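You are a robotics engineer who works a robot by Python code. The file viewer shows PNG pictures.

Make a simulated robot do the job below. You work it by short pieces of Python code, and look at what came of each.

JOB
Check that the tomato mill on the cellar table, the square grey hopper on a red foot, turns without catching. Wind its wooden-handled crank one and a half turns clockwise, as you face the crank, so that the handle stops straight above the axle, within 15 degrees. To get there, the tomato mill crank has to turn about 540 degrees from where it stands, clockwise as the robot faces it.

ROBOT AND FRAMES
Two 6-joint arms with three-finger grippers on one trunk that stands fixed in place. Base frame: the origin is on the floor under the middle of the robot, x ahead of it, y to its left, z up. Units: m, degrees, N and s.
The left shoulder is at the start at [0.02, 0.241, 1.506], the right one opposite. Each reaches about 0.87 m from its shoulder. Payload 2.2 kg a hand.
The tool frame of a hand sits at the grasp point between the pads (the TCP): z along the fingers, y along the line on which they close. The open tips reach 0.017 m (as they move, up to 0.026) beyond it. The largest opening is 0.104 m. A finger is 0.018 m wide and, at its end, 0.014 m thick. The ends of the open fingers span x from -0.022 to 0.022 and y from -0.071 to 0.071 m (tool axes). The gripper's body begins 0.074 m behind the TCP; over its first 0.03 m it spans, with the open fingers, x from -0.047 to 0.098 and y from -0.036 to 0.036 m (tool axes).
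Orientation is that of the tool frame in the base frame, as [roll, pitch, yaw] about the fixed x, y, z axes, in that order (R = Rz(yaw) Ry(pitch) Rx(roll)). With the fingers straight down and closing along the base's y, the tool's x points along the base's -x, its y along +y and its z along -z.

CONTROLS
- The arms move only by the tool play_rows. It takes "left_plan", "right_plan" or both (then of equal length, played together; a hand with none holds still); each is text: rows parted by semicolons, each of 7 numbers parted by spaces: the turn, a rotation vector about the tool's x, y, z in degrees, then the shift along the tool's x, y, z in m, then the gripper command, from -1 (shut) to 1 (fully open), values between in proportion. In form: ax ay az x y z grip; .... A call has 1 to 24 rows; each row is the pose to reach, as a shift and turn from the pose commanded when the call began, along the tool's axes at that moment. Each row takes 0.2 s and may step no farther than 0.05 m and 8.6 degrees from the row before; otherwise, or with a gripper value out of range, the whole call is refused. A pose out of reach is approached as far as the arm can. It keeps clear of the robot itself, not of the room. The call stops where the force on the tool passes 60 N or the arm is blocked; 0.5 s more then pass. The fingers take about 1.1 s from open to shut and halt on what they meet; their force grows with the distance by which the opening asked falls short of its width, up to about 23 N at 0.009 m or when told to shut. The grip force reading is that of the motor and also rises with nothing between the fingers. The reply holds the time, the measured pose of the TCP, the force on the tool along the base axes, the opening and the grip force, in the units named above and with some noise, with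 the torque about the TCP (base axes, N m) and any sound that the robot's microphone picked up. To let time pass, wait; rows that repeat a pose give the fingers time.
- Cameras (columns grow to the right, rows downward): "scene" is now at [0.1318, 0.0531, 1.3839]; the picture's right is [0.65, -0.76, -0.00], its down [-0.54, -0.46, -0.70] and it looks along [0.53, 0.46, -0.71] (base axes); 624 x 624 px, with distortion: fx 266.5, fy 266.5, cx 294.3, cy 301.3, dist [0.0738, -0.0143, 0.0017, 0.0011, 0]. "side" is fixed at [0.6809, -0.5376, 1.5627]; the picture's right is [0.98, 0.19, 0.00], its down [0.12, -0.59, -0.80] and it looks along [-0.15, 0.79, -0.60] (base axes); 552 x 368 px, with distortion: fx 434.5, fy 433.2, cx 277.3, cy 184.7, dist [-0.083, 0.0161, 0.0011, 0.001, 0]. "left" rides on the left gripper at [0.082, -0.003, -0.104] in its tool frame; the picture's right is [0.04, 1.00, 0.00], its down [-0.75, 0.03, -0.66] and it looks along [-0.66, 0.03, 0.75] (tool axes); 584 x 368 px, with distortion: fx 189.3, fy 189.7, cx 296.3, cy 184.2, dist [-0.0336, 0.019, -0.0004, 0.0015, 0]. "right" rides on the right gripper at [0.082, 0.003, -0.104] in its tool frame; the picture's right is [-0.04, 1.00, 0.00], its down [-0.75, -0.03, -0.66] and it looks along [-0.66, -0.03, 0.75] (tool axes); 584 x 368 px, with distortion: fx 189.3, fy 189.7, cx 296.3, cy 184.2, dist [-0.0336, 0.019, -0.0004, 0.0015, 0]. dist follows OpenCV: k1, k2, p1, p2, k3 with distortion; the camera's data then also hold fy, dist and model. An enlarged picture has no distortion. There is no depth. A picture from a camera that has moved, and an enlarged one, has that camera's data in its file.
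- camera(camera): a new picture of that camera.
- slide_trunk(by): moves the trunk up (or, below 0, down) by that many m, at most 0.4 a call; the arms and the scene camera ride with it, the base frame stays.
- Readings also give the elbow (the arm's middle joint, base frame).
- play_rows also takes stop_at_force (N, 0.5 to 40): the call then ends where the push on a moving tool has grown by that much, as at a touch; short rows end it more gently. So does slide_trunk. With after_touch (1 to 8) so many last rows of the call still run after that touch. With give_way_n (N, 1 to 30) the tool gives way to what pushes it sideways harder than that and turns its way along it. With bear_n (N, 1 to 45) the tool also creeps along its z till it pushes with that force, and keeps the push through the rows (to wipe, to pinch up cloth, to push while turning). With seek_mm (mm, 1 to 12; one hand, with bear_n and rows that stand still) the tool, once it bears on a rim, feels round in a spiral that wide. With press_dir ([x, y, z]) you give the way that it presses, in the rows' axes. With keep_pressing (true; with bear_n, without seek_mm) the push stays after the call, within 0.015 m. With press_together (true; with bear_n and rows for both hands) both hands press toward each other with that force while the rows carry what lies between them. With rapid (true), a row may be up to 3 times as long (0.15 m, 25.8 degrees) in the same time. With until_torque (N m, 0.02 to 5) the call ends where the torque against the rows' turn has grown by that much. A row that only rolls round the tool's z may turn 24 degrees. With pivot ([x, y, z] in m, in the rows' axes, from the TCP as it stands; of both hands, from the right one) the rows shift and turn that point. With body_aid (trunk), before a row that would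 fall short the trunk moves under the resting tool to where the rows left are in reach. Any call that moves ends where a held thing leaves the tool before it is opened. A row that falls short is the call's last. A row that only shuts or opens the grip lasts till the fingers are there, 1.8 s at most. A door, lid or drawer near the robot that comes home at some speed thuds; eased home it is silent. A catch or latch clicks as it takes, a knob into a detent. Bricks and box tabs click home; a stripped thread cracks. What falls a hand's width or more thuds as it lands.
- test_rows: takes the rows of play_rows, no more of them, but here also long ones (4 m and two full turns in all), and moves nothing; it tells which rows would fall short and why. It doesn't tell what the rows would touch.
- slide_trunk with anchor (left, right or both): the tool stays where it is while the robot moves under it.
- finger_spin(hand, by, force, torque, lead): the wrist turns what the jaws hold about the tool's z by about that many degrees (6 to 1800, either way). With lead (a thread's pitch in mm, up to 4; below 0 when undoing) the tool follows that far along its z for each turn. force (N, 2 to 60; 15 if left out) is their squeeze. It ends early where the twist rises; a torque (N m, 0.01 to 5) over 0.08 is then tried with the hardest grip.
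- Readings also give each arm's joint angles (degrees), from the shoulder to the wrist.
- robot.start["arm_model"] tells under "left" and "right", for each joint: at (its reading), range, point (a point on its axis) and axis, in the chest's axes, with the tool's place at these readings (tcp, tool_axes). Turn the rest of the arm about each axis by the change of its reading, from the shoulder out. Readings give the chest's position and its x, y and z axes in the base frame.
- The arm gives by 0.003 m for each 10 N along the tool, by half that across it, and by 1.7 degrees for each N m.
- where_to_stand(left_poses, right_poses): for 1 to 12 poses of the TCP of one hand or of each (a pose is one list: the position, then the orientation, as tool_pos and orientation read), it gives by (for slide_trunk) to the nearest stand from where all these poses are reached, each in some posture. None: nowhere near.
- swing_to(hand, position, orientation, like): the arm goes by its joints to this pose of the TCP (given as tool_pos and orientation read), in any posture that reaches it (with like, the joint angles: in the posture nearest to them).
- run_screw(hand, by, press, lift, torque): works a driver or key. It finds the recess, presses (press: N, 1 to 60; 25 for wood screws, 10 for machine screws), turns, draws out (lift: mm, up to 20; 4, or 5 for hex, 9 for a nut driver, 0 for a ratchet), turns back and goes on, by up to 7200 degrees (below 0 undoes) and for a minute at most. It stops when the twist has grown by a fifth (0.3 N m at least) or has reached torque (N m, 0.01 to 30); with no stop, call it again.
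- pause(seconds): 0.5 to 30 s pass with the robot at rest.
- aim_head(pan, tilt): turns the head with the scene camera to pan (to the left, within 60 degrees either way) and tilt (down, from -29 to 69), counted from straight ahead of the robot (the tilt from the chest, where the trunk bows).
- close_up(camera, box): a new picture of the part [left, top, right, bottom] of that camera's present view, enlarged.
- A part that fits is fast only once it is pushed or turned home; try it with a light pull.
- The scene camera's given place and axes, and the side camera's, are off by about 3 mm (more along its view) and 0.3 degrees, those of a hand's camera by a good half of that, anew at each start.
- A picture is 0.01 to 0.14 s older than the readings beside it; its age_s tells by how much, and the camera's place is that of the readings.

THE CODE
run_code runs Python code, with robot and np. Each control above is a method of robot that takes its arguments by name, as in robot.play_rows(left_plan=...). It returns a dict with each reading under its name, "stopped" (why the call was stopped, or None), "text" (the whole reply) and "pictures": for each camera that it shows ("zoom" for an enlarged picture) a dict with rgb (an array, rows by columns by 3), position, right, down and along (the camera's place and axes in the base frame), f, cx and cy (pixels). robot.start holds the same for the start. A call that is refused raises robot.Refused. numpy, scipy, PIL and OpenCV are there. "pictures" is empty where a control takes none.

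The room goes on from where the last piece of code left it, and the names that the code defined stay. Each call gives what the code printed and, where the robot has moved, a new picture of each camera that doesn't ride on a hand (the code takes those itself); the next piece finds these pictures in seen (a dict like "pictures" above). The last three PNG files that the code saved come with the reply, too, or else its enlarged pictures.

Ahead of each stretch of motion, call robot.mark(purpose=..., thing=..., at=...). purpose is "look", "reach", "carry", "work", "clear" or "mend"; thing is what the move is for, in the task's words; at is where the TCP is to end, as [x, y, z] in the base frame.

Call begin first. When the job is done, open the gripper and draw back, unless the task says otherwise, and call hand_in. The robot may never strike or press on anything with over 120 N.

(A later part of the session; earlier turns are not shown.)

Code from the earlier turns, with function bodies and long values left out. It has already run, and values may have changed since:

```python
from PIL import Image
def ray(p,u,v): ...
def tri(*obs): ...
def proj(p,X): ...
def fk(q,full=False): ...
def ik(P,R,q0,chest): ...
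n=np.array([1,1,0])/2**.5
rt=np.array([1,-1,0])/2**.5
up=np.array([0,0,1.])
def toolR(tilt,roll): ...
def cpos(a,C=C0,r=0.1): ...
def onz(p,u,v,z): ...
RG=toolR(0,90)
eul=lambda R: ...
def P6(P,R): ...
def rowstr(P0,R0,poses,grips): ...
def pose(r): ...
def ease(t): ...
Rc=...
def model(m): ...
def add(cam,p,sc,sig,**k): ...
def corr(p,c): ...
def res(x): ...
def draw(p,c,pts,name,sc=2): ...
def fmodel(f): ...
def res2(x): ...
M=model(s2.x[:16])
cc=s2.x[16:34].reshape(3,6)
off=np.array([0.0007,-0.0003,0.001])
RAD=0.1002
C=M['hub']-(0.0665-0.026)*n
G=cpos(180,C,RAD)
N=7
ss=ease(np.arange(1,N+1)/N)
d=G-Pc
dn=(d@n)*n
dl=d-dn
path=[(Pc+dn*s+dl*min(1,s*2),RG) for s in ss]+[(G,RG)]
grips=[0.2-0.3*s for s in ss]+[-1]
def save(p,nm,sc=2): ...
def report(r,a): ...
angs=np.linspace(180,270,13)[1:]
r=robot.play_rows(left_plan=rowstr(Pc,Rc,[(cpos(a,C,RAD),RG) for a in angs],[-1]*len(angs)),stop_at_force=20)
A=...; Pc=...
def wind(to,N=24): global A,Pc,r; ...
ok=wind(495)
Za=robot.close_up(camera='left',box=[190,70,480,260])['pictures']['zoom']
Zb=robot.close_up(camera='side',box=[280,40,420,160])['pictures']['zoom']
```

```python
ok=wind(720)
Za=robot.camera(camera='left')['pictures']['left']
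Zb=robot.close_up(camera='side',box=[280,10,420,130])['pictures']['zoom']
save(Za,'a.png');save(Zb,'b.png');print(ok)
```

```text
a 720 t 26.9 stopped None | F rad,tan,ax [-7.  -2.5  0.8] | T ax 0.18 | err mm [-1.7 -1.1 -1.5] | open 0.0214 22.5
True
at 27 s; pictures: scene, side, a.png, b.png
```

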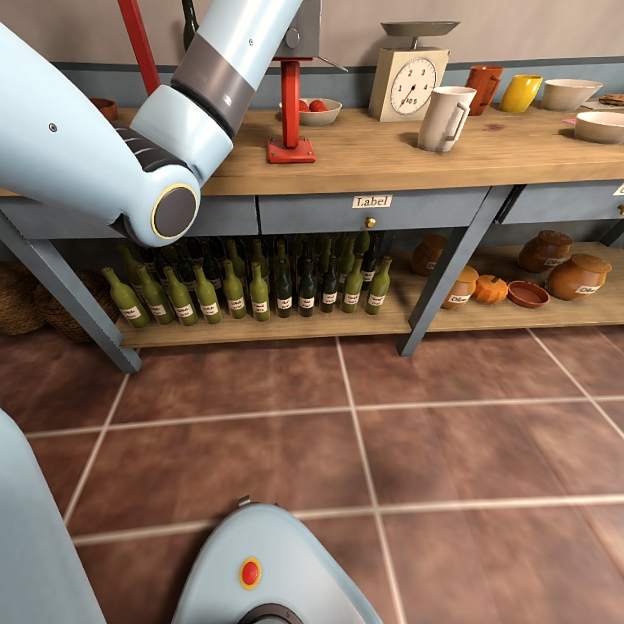

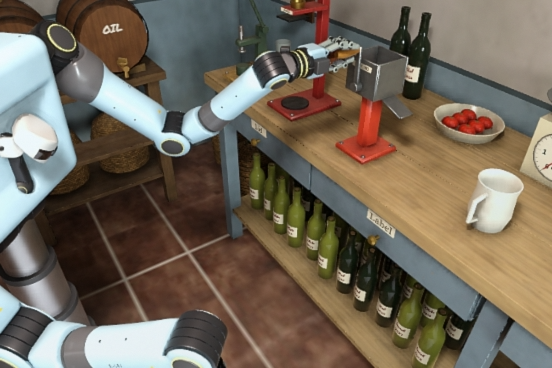

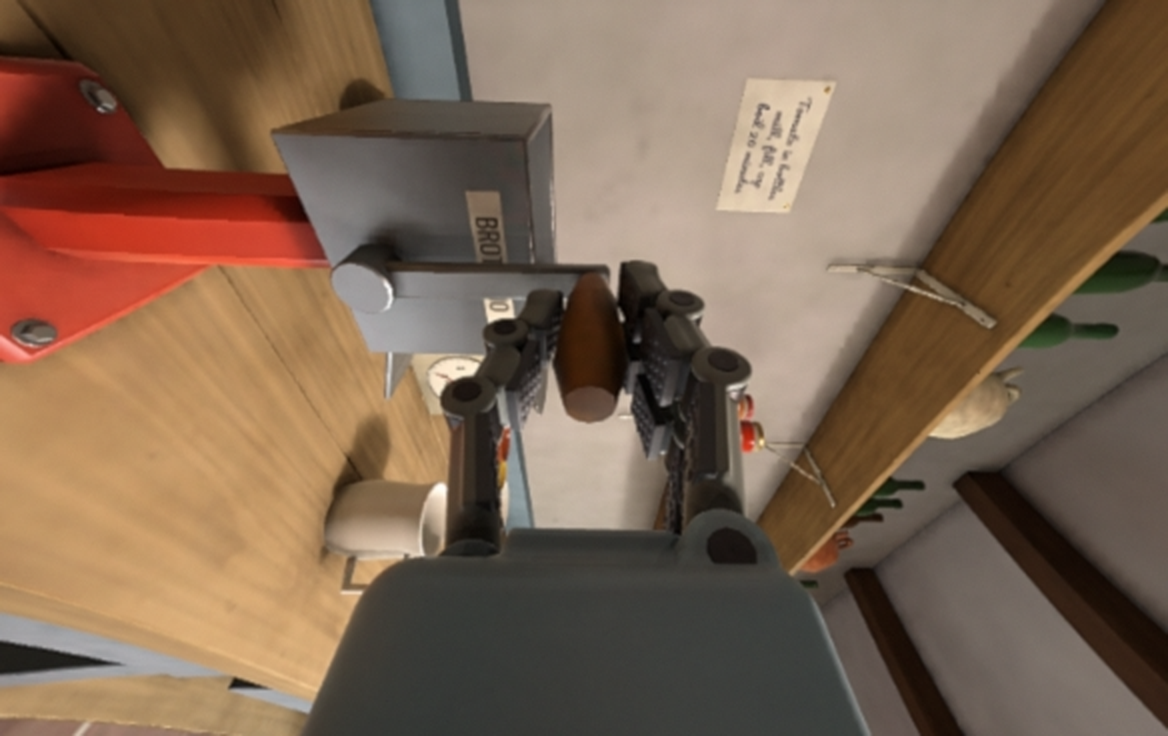

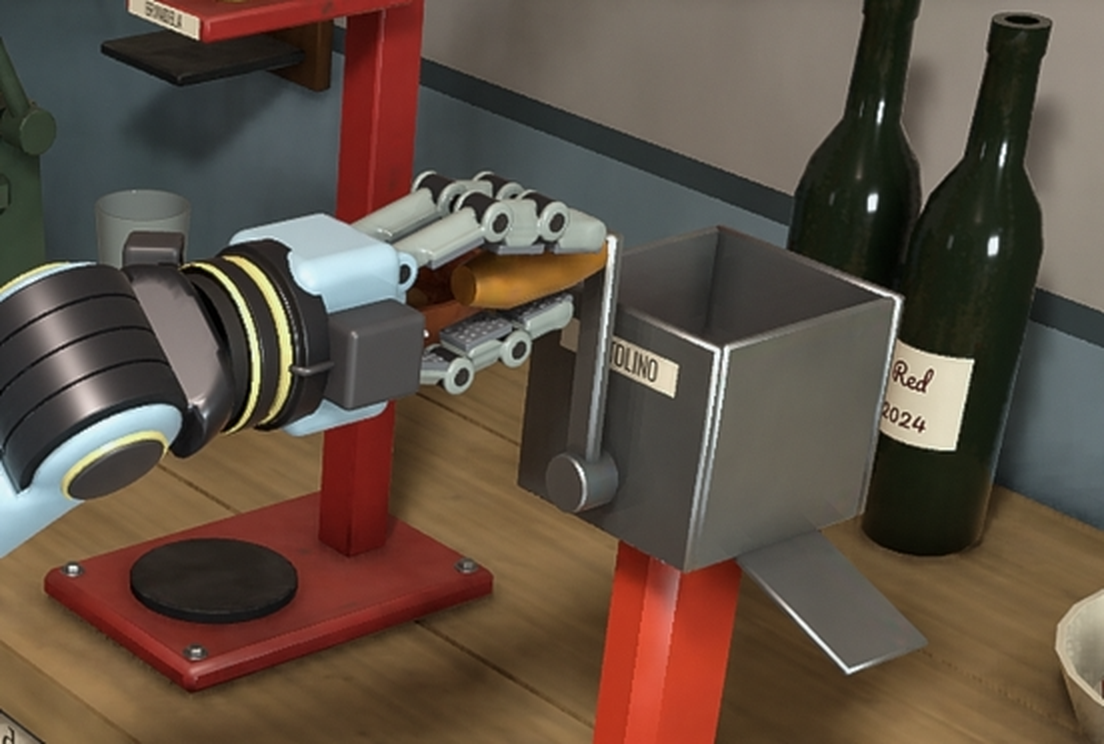

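```python
Pend=Pc-0.14*n
robot.mark(purpose='clear',thing='tomato mill crank',at=[float(x) for x in Pend])
N=7;ss=ease(np.arange(1,N+1)/N)
path=[(Pc,RG)]+[(Pc+(Pend-Pc)*s,RG) for s in ss]
plan=rowstr(Pc,Rc,path,[-0.1]+[min(1,-0.1+1.1*(i+1)/4) for i in range(N)])
t=robot.test_rows(left_plan=plan)['text'];print(t)
if 'every row' in t:
    r=robot.play_rows(left_plan=plan);print(r['text']);Pc=Pend
    Za=robot.close_up(camera='left',box=[190,40,360,150])['pictures']['zoom']
    Zb=robot.close_up(camera='side',box=[310,25,410,110])['pictures']['zoom']
    tip=lambda a:cpos(a,M['hub']-0.0665*n,RAD)
    pts=[M['hub'],tip(-15),tip(0),tip(15)]
    draw(Za,cc[2],pts,'a.png');draw(Zb,cc[1],pts,'b.png')
```

```text
every row is in reach
time_s: 29.3
left_tool_pos: [0.5435, 0.4046, 1.1961]
left_orientation: [90.1, 0.0, 134.8]
left_force: [-0.2, 0.8, 0.3]
left_moment: [-0.03, -0.03, 0.02]
left_opening: 0.1038
left_finger_force: 0.0
left_joint angles: [24.9, 3.9, 0.0, 123.0, -47.5, -68.2, -62.9]
left_elbow: [0.1869, 0.265, 0.9531]
right_tool_pos: [0.5131, -0.2404, 0.8537]
right_orientation: [180.0, -0.9, 179.9]
right_force: [-0.3, 0.1, 0.0]
right_moment: [-0.01, -0.01, 0.03]
right_opening: 0.1037
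right_finger_force: 0.0
right_joint angles: [29.4, 0.0, 0.0, 86.5, 0.0, -114.9, 0.0]
right_elbow: [0.2116, -0.2414, 0.9656]
left joints allow a turn about the tool's z of: [100.0, -230.0]
trunk travel left (down, up): [-0.448, 0.294]
chest position: [0.0106, 0.0003, 1.2569]
chest axes: [[0.9994, 0.0, -0.0353], [0.0, 1.0, 0.0], [0.0353, 0.0, 0.9994]]
head pan, tilt: [40.8, 45.4]
at 29 s; pictures: scene, side, a.png, b.png
```

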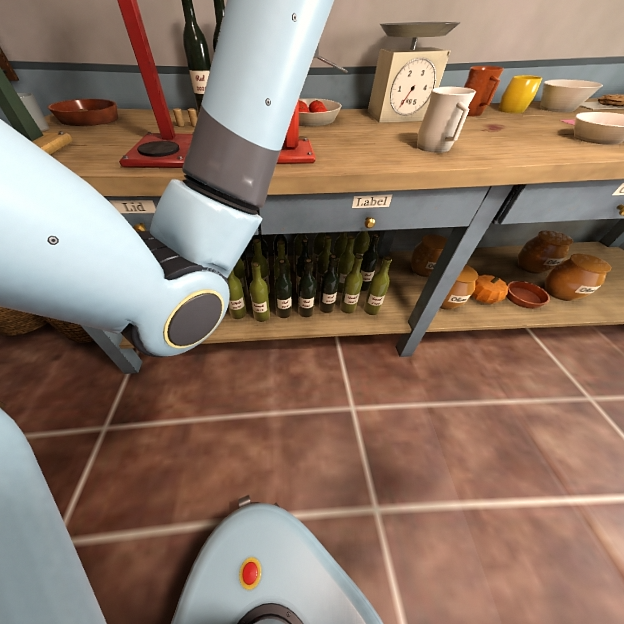

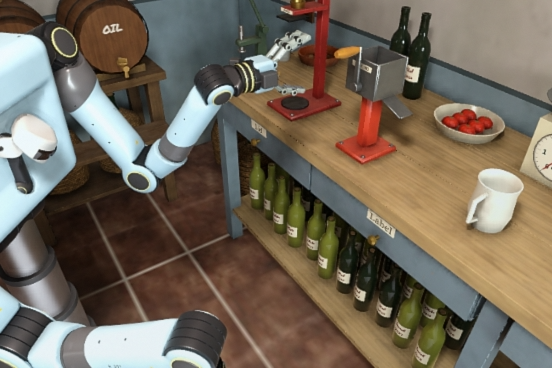

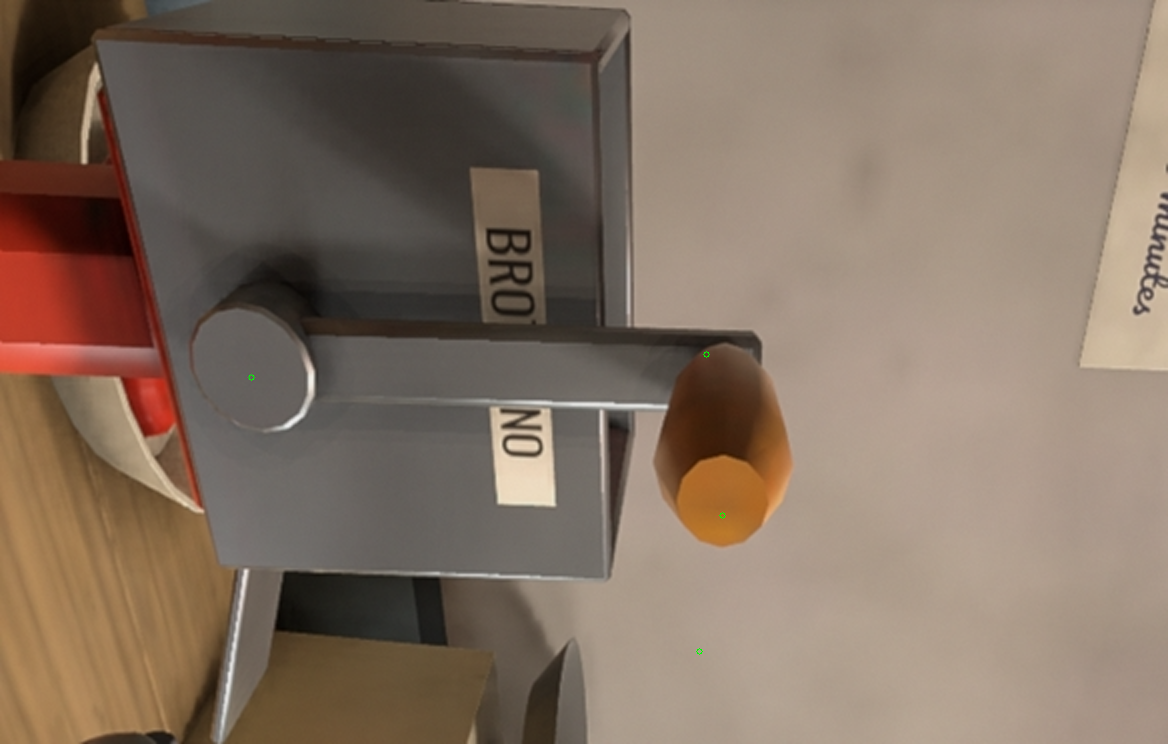

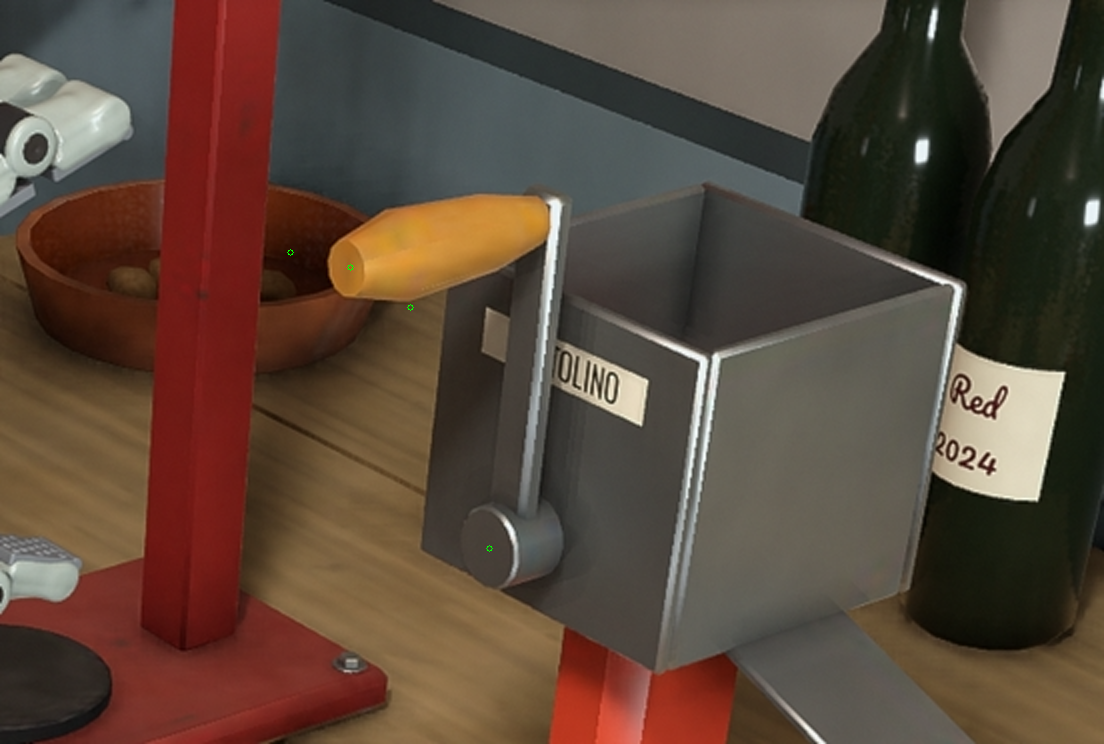

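Request:
hand_in()

```text
Handed in.
```

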